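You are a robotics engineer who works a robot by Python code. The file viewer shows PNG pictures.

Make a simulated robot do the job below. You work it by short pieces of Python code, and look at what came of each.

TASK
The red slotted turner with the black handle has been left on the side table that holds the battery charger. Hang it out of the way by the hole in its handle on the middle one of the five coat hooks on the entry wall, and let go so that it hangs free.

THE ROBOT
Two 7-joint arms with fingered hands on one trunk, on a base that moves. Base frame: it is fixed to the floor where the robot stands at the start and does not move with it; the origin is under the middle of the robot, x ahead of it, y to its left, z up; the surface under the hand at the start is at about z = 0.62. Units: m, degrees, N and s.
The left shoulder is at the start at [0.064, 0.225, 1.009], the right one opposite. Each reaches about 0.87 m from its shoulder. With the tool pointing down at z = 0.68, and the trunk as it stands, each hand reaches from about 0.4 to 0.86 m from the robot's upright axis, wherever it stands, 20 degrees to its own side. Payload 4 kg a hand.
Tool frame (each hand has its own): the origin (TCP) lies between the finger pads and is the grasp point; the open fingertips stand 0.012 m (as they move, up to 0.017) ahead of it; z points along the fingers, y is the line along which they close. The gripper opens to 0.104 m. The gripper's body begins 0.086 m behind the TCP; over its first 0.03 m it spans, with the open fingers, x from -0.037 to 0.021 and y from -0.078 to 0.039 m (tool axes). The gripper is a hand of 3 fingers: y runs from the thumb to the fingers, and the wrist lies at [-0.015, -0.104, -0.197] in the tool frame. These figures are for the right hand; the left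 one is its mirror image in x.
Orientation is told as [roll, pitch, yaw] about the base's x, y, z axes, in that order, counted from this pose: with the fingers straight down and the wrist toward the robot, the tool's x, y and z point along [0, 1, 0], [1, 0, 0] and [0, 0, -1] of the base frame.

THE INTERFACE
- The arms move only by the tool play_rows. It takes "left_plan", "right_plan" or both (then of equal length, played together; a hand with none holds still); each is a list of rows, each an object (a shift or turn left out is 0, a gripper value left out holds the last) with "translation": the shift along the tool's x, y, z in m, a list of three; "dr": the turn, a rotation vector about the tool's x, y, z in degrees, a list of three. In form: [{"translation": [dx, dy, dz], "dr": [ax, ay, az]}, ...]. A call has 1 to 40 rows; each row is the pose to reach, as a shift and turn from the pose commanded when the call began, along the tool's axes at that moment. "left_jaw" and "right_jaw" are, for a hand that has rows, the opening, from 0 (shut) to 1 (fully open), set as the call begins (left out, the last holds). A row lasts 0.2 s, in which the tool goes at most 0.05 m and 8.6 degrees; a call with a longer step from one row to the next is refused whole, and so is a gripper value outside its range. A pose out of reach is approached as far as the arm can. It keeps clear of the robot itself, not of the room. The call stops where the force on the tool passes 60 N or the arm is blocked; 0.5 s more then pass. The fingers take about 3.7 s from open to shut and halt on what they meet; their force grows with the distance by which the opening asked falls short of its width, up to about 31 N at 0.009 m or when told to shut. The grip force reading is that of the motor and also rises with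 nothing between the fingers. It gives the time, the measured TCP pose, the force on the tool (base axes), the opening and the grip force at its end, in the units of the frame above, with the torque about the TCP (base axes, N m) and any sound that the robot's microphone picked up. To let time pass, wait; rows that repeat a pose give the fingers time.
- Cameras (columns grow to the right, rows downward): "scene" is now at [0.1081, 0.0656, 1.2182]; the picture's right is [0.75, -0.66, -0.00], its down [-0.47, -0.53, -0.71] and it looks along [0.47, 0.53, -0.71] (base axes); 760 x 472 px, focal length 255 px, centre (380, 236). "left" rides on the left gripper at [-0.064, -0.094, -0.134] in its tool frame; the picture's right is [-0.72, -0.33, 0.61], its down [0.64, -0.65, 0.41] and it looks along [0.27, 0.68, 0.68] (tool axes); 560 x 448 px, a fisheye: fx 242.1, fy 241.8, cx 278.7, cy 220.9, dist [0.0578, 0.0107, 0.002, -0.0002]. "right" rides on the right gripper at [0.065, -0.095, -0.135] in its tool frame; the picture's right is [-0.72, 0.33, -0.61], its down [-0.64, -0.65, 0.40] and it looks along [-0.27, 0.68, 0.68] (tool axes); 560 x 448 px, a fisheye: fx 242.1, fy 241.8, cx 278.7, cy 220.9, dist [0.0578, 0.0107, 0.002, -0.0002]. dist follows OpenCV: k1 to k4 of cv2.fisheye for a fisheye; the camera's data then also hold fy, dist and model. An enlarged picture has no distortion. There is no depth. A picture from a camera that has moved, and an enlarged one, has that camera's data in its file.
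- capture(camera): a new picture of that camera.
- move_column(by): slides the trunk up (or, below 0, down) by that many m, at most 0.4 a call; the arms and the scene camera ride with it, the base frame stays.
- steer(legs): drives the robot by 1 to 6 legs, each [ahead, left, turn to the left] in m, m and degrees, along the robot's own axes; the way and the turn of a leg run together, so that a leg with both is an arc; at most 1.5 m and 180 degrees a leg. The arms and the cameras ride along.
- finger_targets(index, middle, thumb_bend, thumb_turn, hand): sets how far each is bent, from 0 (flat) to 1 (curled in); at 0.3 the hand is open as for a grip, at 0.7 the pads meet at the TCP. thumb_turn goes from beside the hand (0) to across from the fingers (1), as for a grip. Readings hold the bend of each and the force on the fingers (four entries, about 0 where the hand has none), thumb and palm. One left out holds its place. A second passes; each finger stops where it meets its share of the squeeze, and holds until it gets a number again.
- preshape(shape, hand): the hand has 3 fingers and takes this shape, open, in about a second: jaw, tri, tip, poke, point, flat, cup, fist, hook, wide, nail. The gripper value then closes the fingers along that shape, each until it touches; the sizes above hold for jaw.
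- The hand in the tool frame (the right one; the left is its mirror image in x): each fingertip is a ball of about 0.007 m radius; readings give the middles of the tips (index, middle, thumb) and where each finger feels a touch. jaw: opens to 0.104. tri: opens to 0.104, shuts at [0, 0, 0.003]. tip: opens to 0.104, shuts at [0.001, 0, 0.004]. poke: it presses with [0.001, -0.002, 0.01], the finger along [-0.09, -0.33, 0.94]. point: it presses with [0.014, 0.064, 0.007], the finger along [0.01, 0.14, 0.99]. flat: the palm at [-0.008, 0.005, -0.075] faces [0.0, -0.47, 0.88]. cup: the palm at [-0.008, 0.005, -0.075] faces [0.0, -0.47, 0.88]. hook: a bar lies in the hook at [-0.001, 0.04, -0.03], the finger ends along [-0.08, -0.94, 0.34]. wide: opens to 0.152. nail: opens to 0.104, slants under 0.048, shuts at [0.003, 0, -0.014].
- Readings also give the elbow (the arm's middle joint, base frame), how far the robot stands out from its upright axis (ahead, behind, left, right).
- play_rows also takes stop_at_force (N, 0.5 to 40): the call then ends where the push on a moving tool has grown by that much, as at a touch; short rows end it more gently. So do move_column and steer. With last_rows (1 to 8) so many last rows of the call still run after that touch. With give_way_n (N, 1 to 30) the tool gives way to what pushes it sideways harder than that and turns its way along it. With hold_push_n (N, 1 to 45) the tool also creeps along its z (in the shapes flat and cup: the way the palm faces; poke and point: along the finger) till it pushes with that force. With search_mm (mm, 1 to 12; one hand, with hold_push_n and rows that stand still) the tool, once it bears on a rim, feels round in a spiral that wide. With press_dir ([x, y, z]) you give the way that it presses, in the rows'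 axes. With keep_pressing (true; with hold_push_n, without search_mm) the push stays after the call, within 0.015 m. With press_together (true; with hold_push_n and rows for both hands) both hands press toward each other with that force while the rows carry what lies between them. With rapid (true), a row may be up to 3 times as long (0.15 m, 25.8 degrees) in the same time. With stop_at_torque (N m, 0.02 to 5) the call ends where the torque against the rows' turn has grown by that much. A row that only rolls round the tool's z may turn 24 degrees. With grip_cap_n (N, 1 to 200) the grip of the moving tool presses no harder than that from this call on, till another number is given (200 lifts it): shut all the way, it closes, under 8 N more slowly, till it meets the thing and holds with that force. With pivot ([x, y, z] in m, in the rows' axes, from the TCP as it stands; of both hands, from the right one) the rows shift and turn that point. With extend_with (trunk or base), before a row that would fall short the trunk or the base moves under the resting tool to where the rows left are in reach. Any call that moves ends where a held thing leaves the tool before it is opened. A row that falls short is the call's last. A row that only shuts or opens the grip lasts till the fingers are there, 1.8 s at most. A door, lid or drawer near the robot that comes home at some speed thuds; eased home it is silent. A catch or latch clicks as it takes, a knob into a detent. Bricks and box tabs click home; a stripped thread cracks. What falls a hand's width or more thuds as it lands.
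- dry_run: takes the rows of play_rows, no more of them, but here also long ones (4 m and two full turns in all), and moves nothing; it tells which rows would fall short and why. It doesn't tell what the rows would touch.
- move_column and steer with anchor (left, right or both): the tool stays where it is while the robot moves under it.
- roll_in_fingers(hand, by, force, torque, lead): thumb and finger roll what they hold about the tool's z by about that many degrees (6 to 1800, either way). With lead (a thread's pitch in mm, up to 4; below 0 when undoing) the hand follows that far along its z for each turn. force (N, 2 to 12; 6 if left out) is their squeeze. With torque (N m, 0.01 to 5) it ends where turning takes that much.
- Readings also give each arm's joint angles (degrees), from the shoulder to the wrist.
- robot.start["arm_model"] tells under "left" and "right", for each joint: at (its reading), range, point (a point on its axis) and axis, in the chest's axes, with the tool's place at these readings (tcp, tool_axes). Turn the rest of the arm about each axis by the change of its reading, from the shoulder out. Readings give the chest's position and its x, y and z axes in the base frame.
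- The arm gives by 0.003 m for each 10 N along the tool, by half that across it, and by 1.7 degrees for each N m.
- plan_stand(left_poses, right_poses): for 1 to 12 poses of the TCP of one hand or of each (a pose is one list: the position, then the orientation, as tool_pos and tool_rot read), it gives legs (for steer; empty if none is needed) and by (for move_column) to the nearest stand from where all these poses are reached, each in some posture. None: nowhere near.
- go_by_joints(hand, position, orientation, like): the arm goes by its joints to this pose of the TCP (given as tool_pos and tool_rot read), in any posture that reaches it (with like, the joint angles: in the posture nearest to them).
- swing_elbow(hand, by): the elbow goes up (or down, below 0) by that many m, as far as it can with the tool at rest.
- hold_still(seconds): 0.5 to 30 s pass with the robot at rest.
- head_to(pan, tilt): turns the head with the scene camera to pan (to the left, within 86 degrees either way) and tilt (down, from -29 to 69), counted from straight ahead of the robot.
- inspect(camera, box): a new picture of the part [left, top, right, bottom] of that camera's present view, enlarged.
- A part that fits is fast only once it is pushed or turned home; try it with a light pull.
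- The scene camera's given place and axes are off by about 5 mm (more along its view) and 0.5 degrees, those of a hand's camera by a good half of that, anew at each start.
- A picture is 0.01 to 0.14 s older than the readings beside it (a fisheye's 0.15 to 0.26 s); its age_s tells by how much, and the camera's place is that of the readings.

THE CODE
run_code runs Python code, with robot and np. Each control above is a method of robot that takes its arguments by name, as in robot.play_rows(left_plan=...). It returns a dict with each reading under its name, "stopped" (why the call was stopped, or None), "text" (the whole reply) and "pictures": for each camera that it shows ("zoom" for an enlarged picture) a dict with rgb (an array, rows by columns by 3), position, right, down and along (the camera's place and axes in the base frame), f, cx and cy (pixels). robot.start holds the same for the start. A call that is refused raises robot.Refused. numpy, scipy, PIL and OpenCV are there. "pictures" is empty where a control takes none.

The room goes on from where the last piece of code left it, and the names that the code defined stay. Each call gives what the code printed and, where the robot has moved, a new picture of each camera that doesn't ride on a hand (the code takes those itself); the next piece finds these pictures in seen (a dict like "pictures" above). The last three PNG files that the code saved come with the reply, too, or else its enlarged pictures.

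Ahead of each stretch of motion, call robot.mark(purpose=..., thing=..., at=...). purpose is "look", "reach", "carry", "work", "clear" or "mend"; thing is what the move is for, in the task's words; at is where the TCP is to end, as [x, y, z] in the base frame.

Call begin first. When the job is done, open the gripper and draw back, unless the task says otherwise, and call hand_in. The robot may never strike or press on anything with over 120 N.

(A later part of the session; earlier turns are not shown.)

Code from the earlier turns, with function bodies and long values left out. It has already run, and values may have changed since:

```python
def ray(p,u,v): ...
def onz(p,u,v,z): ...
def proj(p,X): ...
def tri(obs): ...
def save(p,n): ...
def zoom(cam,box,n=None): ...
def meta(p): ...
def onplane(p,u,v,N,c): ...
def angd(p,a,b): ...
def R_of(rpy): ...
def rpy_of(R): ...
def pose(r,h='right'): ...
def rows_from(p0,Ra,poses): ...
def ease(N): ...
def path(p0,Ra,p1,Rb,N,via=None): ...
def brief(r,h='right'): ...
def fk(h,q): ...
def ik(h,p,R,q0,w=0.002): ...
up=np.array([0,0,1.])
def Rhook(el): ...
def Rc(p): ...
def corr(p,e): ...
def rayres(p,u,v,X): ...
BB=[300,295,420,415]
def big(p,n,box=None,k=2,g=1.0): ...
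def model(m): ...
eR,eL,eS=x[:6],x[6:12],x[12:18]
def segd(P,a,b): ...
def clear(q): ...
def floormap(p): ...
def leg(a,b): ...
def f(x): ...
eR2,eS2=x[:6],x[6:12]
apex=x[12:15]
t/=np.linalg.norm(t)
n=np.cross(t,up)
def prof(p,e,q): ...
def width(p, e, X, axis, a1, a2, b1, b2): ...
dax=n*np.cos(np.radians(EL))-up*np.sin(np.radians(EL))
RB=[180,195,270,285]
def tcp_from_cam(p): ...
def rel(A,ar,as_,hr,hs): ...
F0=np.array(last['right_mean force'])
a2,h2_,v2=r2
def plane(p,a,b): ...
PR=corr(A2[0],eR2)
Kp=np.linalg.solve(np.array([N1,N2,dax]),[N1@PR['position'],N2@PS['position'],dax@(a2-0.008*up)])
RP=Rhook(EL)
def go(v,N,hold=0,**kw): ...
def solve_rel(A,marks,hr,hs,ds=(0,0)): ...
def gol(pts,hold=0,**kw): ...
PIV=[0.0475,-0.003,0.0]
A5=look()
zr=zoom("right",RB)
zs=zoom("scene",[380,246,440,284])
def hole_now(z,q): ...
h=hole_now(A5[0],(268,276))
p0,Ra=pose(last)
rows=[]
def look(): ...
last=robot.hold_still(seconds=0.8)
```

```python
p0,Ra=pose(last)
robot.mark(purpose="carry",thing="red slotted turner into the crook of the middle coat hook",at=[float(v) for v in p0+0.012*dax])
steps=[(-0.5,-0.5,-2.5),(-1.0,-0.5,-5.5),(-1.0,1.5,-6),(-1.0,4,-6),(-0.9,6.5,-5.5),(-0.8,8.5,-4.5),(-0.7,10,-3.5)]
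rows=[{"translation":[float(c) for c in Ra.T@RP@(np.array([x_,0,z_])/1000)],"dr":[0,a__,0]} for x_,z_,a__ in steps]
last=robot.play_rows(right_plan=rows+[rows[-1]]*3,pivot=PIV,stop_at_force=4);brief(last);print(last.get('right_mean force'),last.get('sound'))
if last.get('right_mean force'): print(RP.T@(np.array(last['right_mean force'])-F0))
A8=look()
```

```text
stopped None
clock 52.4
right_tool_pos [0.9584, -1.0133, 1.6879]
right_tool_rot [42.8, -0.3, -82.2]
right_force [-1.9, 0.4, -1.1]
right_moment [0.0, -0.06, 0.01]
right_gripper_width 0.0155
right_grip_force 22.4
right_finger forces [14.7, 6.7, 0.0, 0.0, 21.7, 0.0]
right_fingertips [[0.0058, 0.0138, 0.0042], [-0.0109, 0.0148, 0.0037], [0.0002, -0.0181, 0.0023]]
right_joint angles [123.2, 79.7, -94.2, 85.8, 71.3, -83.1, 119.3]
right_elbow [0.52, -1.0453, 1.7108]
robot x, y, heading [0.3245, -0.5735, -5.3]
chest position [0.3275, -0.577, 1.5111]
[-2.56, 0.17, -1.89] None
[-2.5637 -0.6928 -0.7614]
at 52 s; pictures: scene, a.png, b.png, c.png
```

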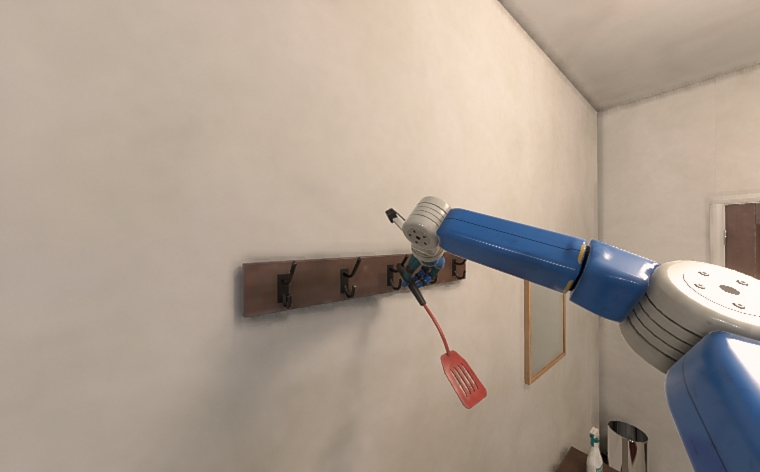

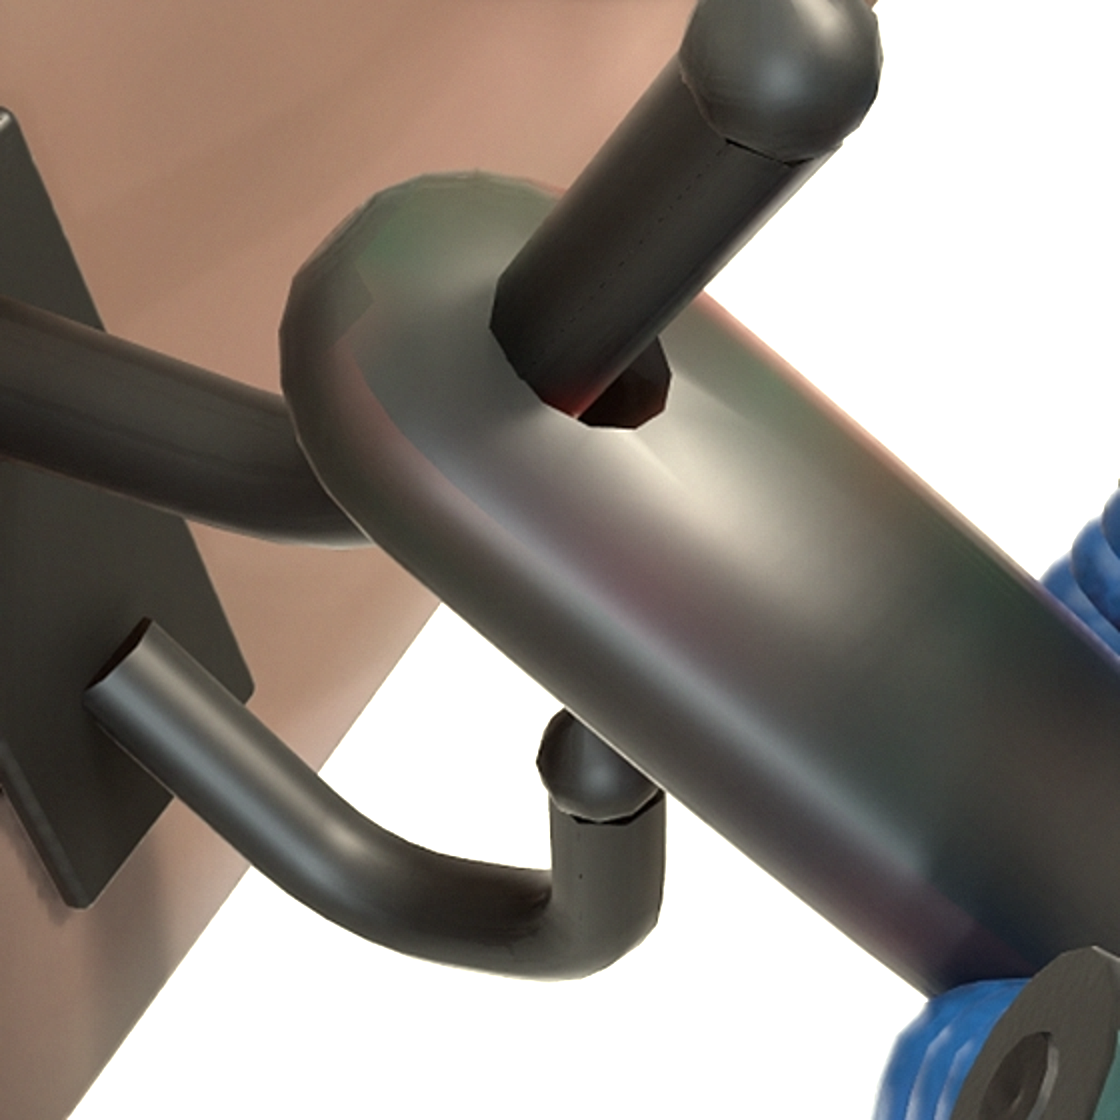

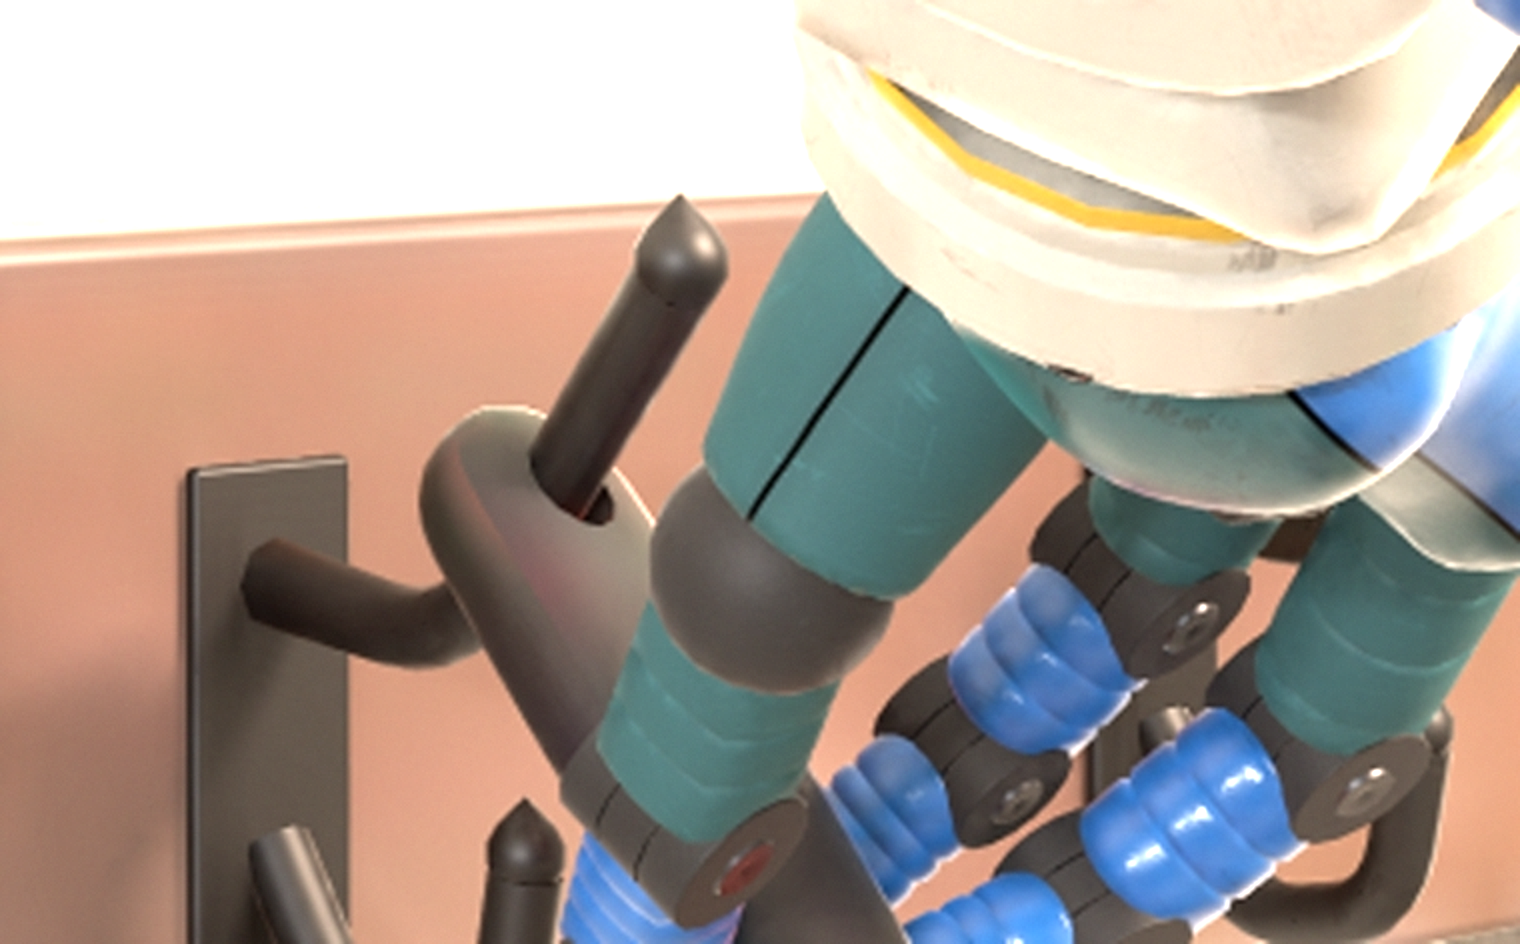

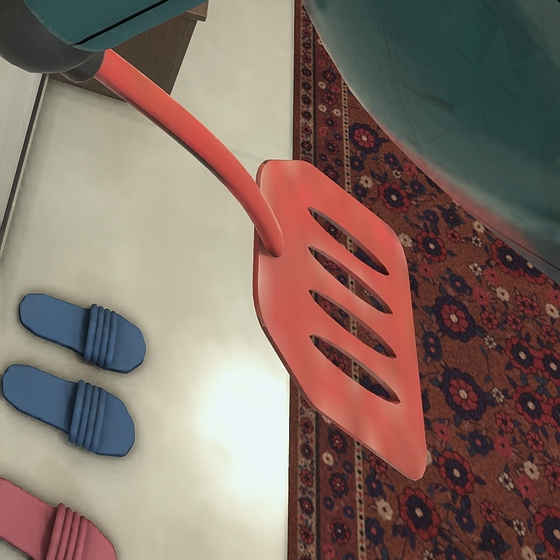

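```python
p0,Ra=pose(last)
steps=[(-0.7,1.5,0),(-1.0,3.5,0.5),(-1.0,5,2),(-0.9,5.5,4),(-0.8,5.5,5.5)]
rows=[{"translation":[float(c) for c in Ra.T@RP@(np.array([x_,-0.3,z_])/1000)],"dr":[0,a__,0]} for x_,z_,a__ in steps]
last=robot.play_rows(right_plan=rows+[rows[-1]]*3,pivot=PIV,stop_at_force=3.5);brief(last);print(last.get('right_mean force'),last.get('sound'))
if last.get('right_mean force'): print(RP.T@(np.array(last['right_mean force'])-F0))
A9=look()
```

```text
stopped None
clock 54.2
right_tool_pos [0.9652, -1.0108, 1.6796]
right_tool_rot [48.7, 0.0, -82.3]
right_force [0.0, -0.3, 0.0]
right_moment [0.03, -0.05, 0.01]
right_gripper_width 0.0155
right_grip_force 22.2
right_finger forces [14.3, 6.0, 0.0, 0.0, 20.5, 0.1]
right_fingertips [[0.0058, 0.0138, 0.0042], [-0.0109, 0.0148, 0.0037], [0.0018, -0.0182, 0.0029]]
right_joint angles [121.1, 82.3, -93.8, 91.0, 67.4, -78.5, 126.3]
right_elbow [0.5086, -1.0538, 1.7046]
robot x, y, heading [0.3246, -0.5735, -5.3]
chest position [0.3286, -0.5756, 1.5113]
[0.78, 0.42, -0.49] None
[ 0.9248 -0.5006  0.2245]
at 54 s; pictures: scene, a.png, b.png, c.png
```

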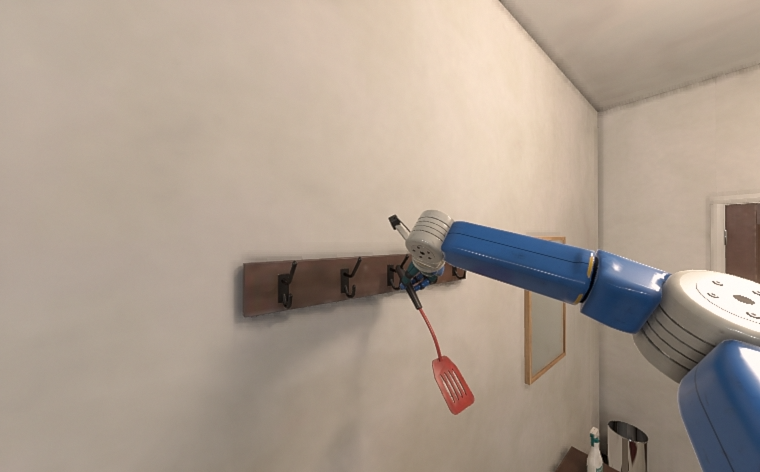

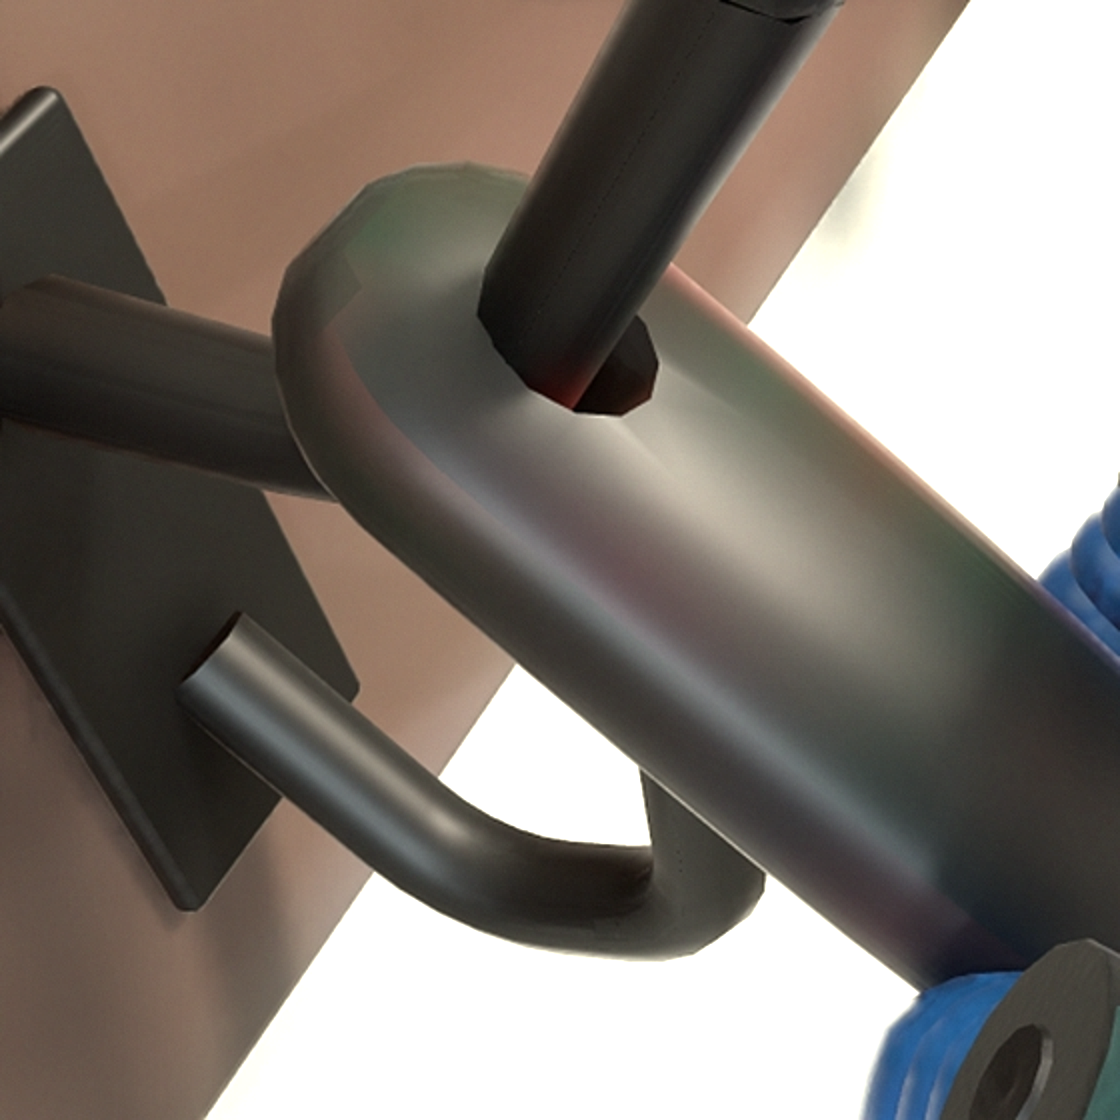

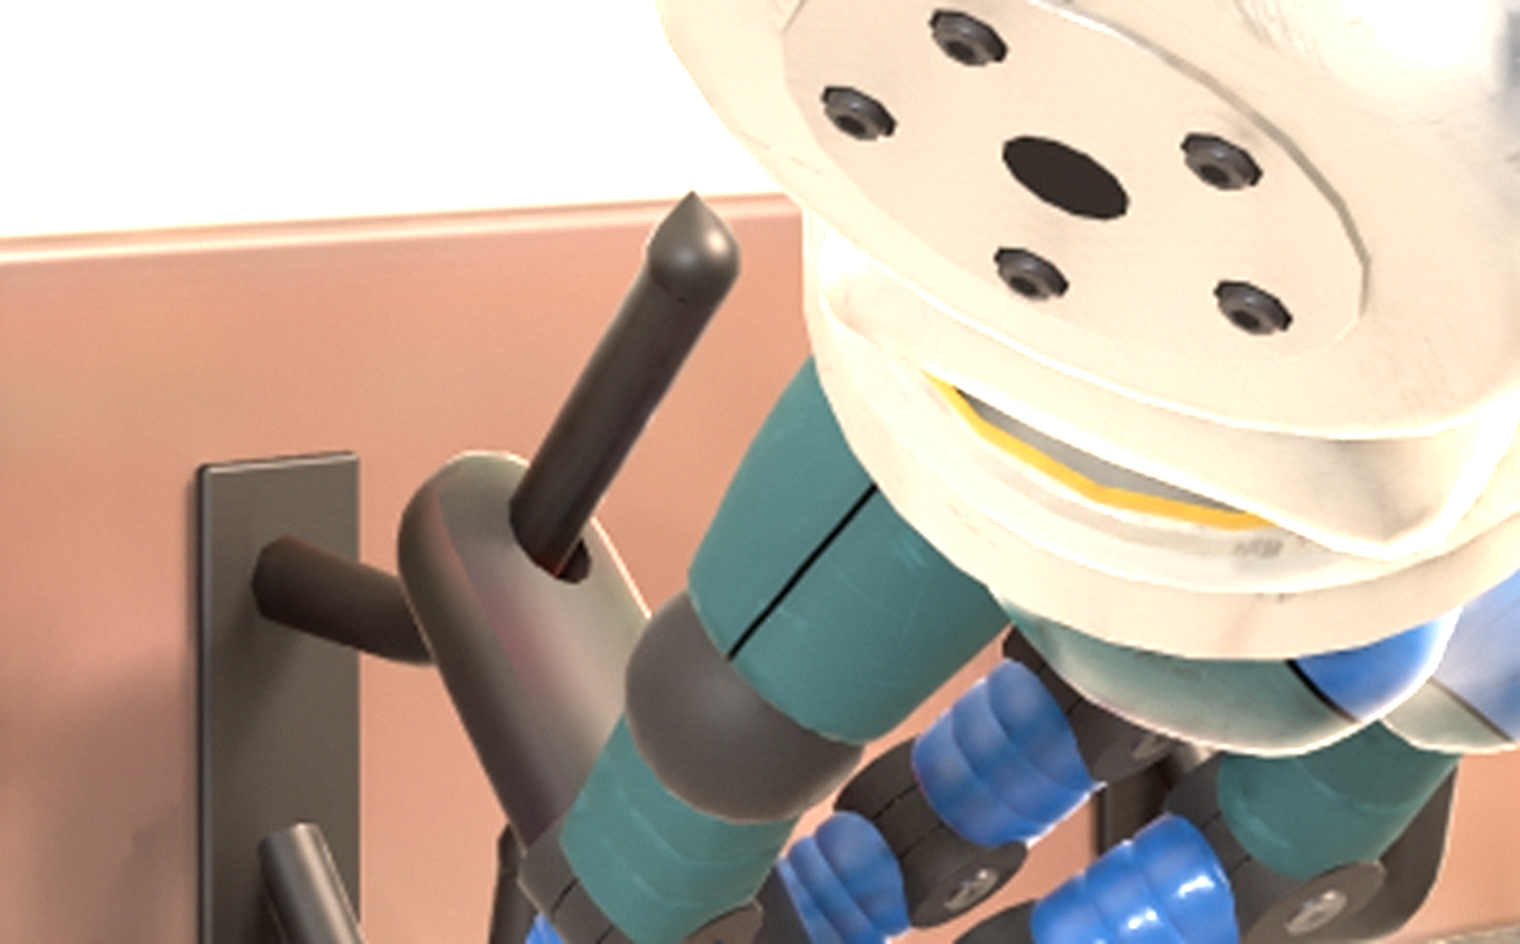

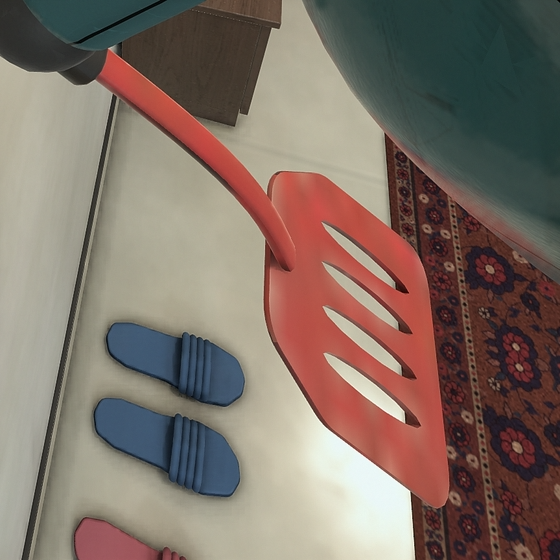

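```python
p0,Ra=pose(last)
Pback=p0-0.06*Ra[:,2]-0.10*n-0.05*t
robot.mark(purpose="clear",thing="red slotted turner on the middle coat hook",at=[float(v) for v in Pback])
last=robot.play_rows(right_plan=[{"translation":[0,0,0]}]*5,right_jaw=0.6);brief(last);print(last.get('right_mean force'),last['text'][-200:])
R10=robot.capture(camera="right")["pictures"]["right"];save(R10,'a.png')
zoom("scene",[330,225,560,430],'b.png');zoom("right",[160,160,340,340],'c.png')
```

```text
stopped None
clock 56.4
right_tool_pos [0.9648, -1.0107, 1.6799]
right_tool_rot [48.7, 0.0, -82.3]
right_force [0.1, -0.2, -0.3]
right_moment [0.0, -0.01, -0.03]
right_gripper_width 0.0621
right_grip_force 0.1
right_finger forces [0.1, 0.1, 0.0, 0.0, 0.1, 0.0]
right_fingertips [[0.0062, 0.0384, 0.004], [-0.0107, 0.0385, 0.0038], [0.0002, -0.04, 0.0024]]
right_joint angles [121.1, 82.2, -93.8, 90.9, 67.5, -78.7, 126.1]
right_elbow [0.5117, -1.0531, 1.7019]
robot x, y, heading [0.3245, -0.5735, -5.3]
chest position [0.3283, -0.5758, 1.5113]
[0.08, 0.08, -0.1] ands out: [0.704, 0.347, 0.591, 0.532]
chest position: [0.3283, -0.5758, 1.5113]
chest axes: [[0.9959, -0.0901, -0.0017], [0.0901, 0.9959, -0.0006], [0.0018, 0.0004, 1.0]]
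head pan, tilt: [-24.9, 0.1]
at 56 s; pictures: scene, a.png, b.png, c.png
```

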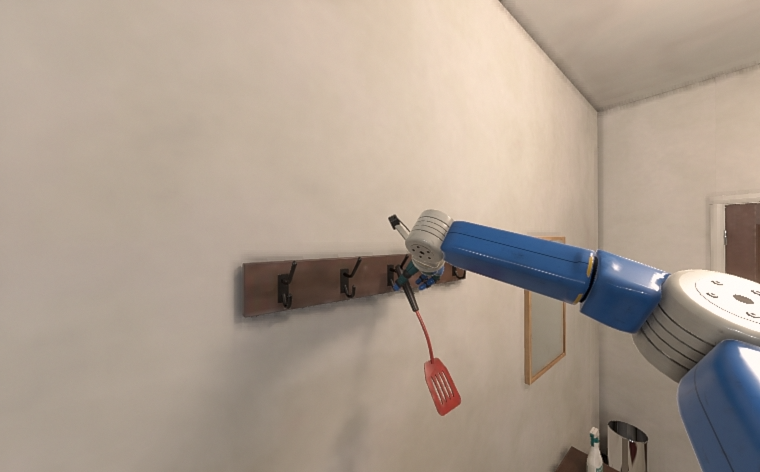

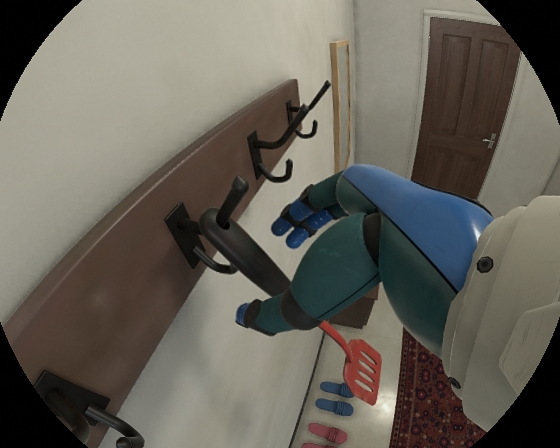

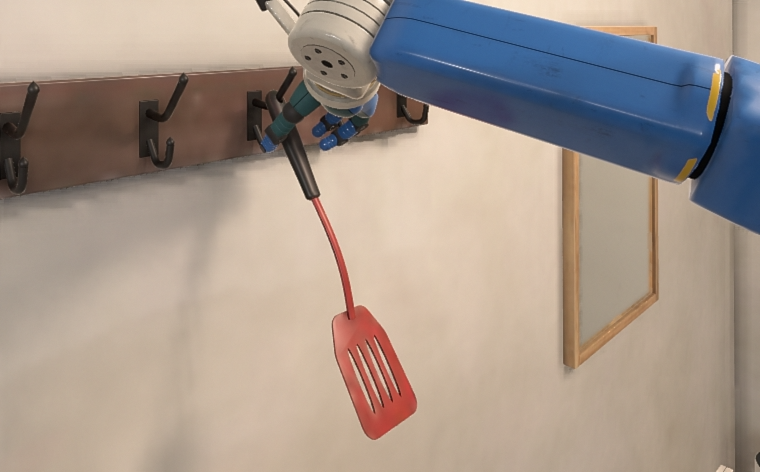

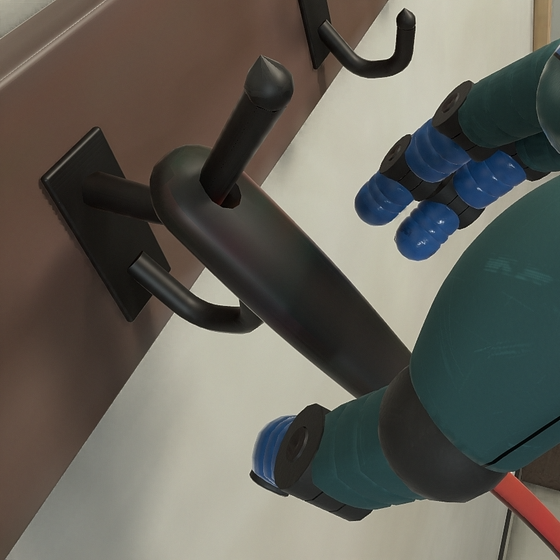

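```python
p0,Ra=pose(last)
Pback=p0-0.06*Ra[:,2]-0.13*n-0.08*t
ps=path(p0,Ra,Pback,Ra,9,via=[p0-0.08*Ra[:,2]])
d=robot.dry_run(right_plan=rows_from(p0,Ra,ps));print(d['text'])
robot.mark(purpose="clear",thing="red slotted turner on the middle coat hook",at=[float(v) for v in Pback])
last=robot.play_rows(right_plan=rows_from(p0,Ra,ps),right_jaw=1.0);brief(last)
E1=zoom("scene",[330,225,560,430])
last=robot.hold_still(seconds=2.5)
E2=zoom("scene",[330,225,560,430],'a.png');E3=zoom("scene",[372,250,442,298]);big(E3,'b.png',k=1,g=1.5)
R11=robot.capture(camera="right")["pictures"]["right"];save(R11,'c.png')
def red(p):
    a=p['rgb'].astype(float);m=(a[...,0]>1.9*a[...,1])&(a[...,0]>110);m[:300]=0;ys,xs=np.nonzero(m);return xs.mean(),ys.mean()
print(red(E1),red(E2))
b=onplane(corr(E2,eS2),*red(E2),t,apex@t)-(Kp+0.042*dax);print(b,np.degrees(np.arctan2(-(b@n),-b[2])))
```

```text
every row is in reach
right fingertips at the last pose, as now bent (base frame): [[0.814, -1.149, 1.721], [0.803, -1.15, 1.709], [0.8, -1.072, 1.717]]
stopped None
clock 58.8
right_tool_pos [0.8033, -1.1126, 1.719]
right_tool_rot [48.7, 0.0, -82.3]
right_force [0.1, 0.1, -0.6]
right_moment [-0.02, 0.0, -0.01]
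right_gripper_width 0.0972
right_grip_force 0.0
right_finger forces [0.0, 0.0, 0.1, 0.1, 0.0, 0.0]
right_fingertips [[0.0058, 0.0572, 0.0029], [-0.0112, 0.0585, 0.0043], [0.0004, -0.0592, 0.0021]]
right_joint angles [126.0, 109.2, -85.4, 103.4, 72.8, -85.8, 108.0]
right_elbow [0.3766, -1.1023, 1.6503]
robot x, y, heading [0.3245, -0.5735, -5.3]
chest position [0.3284, -0.5764, 1.5108]
(np.float64(375.36264753529275), np.float64(375.5889840314742)) (np.float64(375.3911737523105), np.float64(375.6945471349353))
[-0.1358 -0.0188 -0.2399] 29.75050264518027
at 62 s; pictures: scene, a.png, b.png, c.png
```

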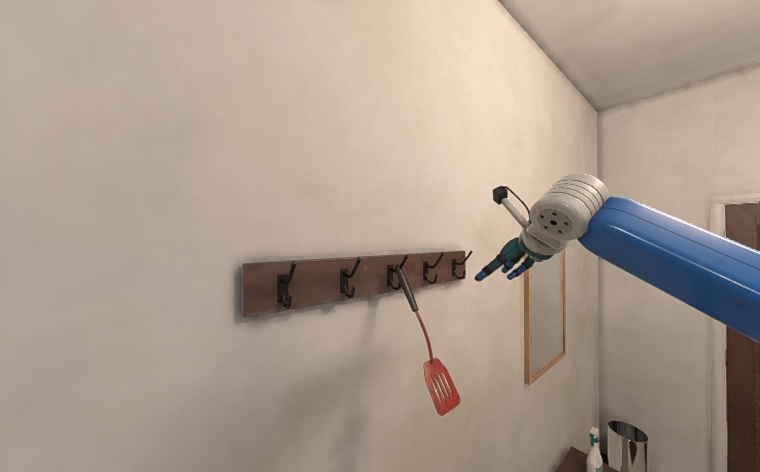

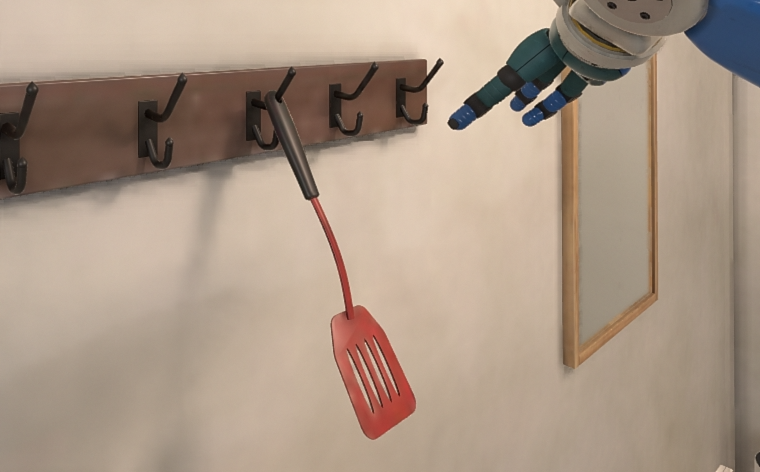

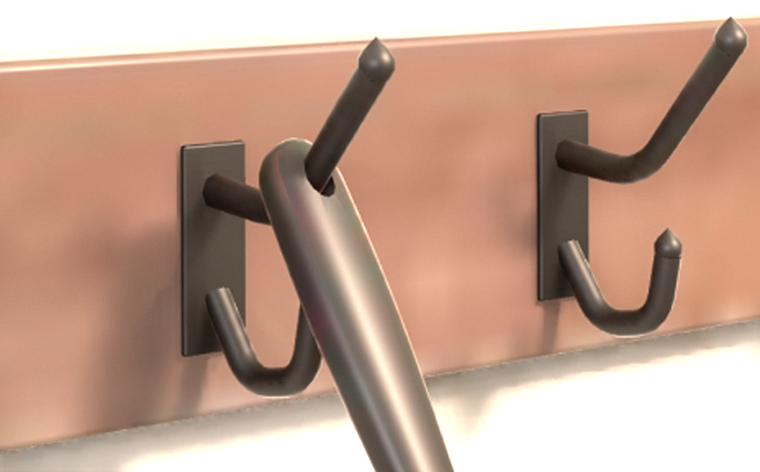

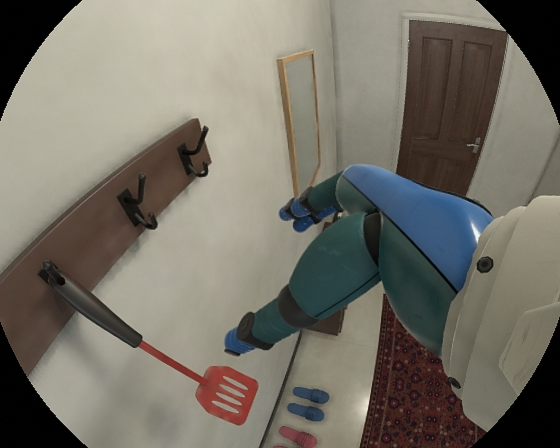

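```python
L3=robot.capture(camera="left")["pictures"]["left"];save(L3,'a.png');print(proj(corr(L3,eL),[0.7636,0.0934,0.878]),last['left_force'])
```

```text
[339.3086 364.0744] [0.1, 0.2, -0.3]
at 64 s; pictures: a.png
```

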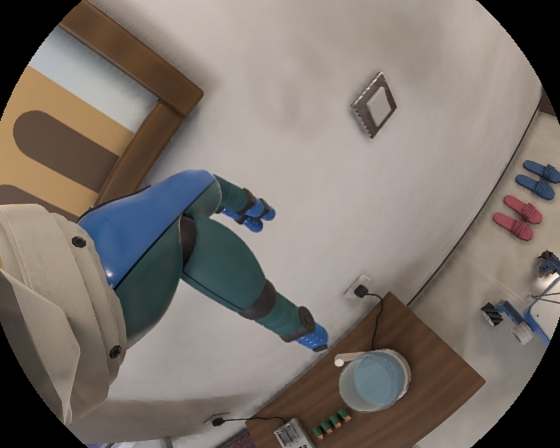

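Request:
hand_in()

```text
Handed in.
```

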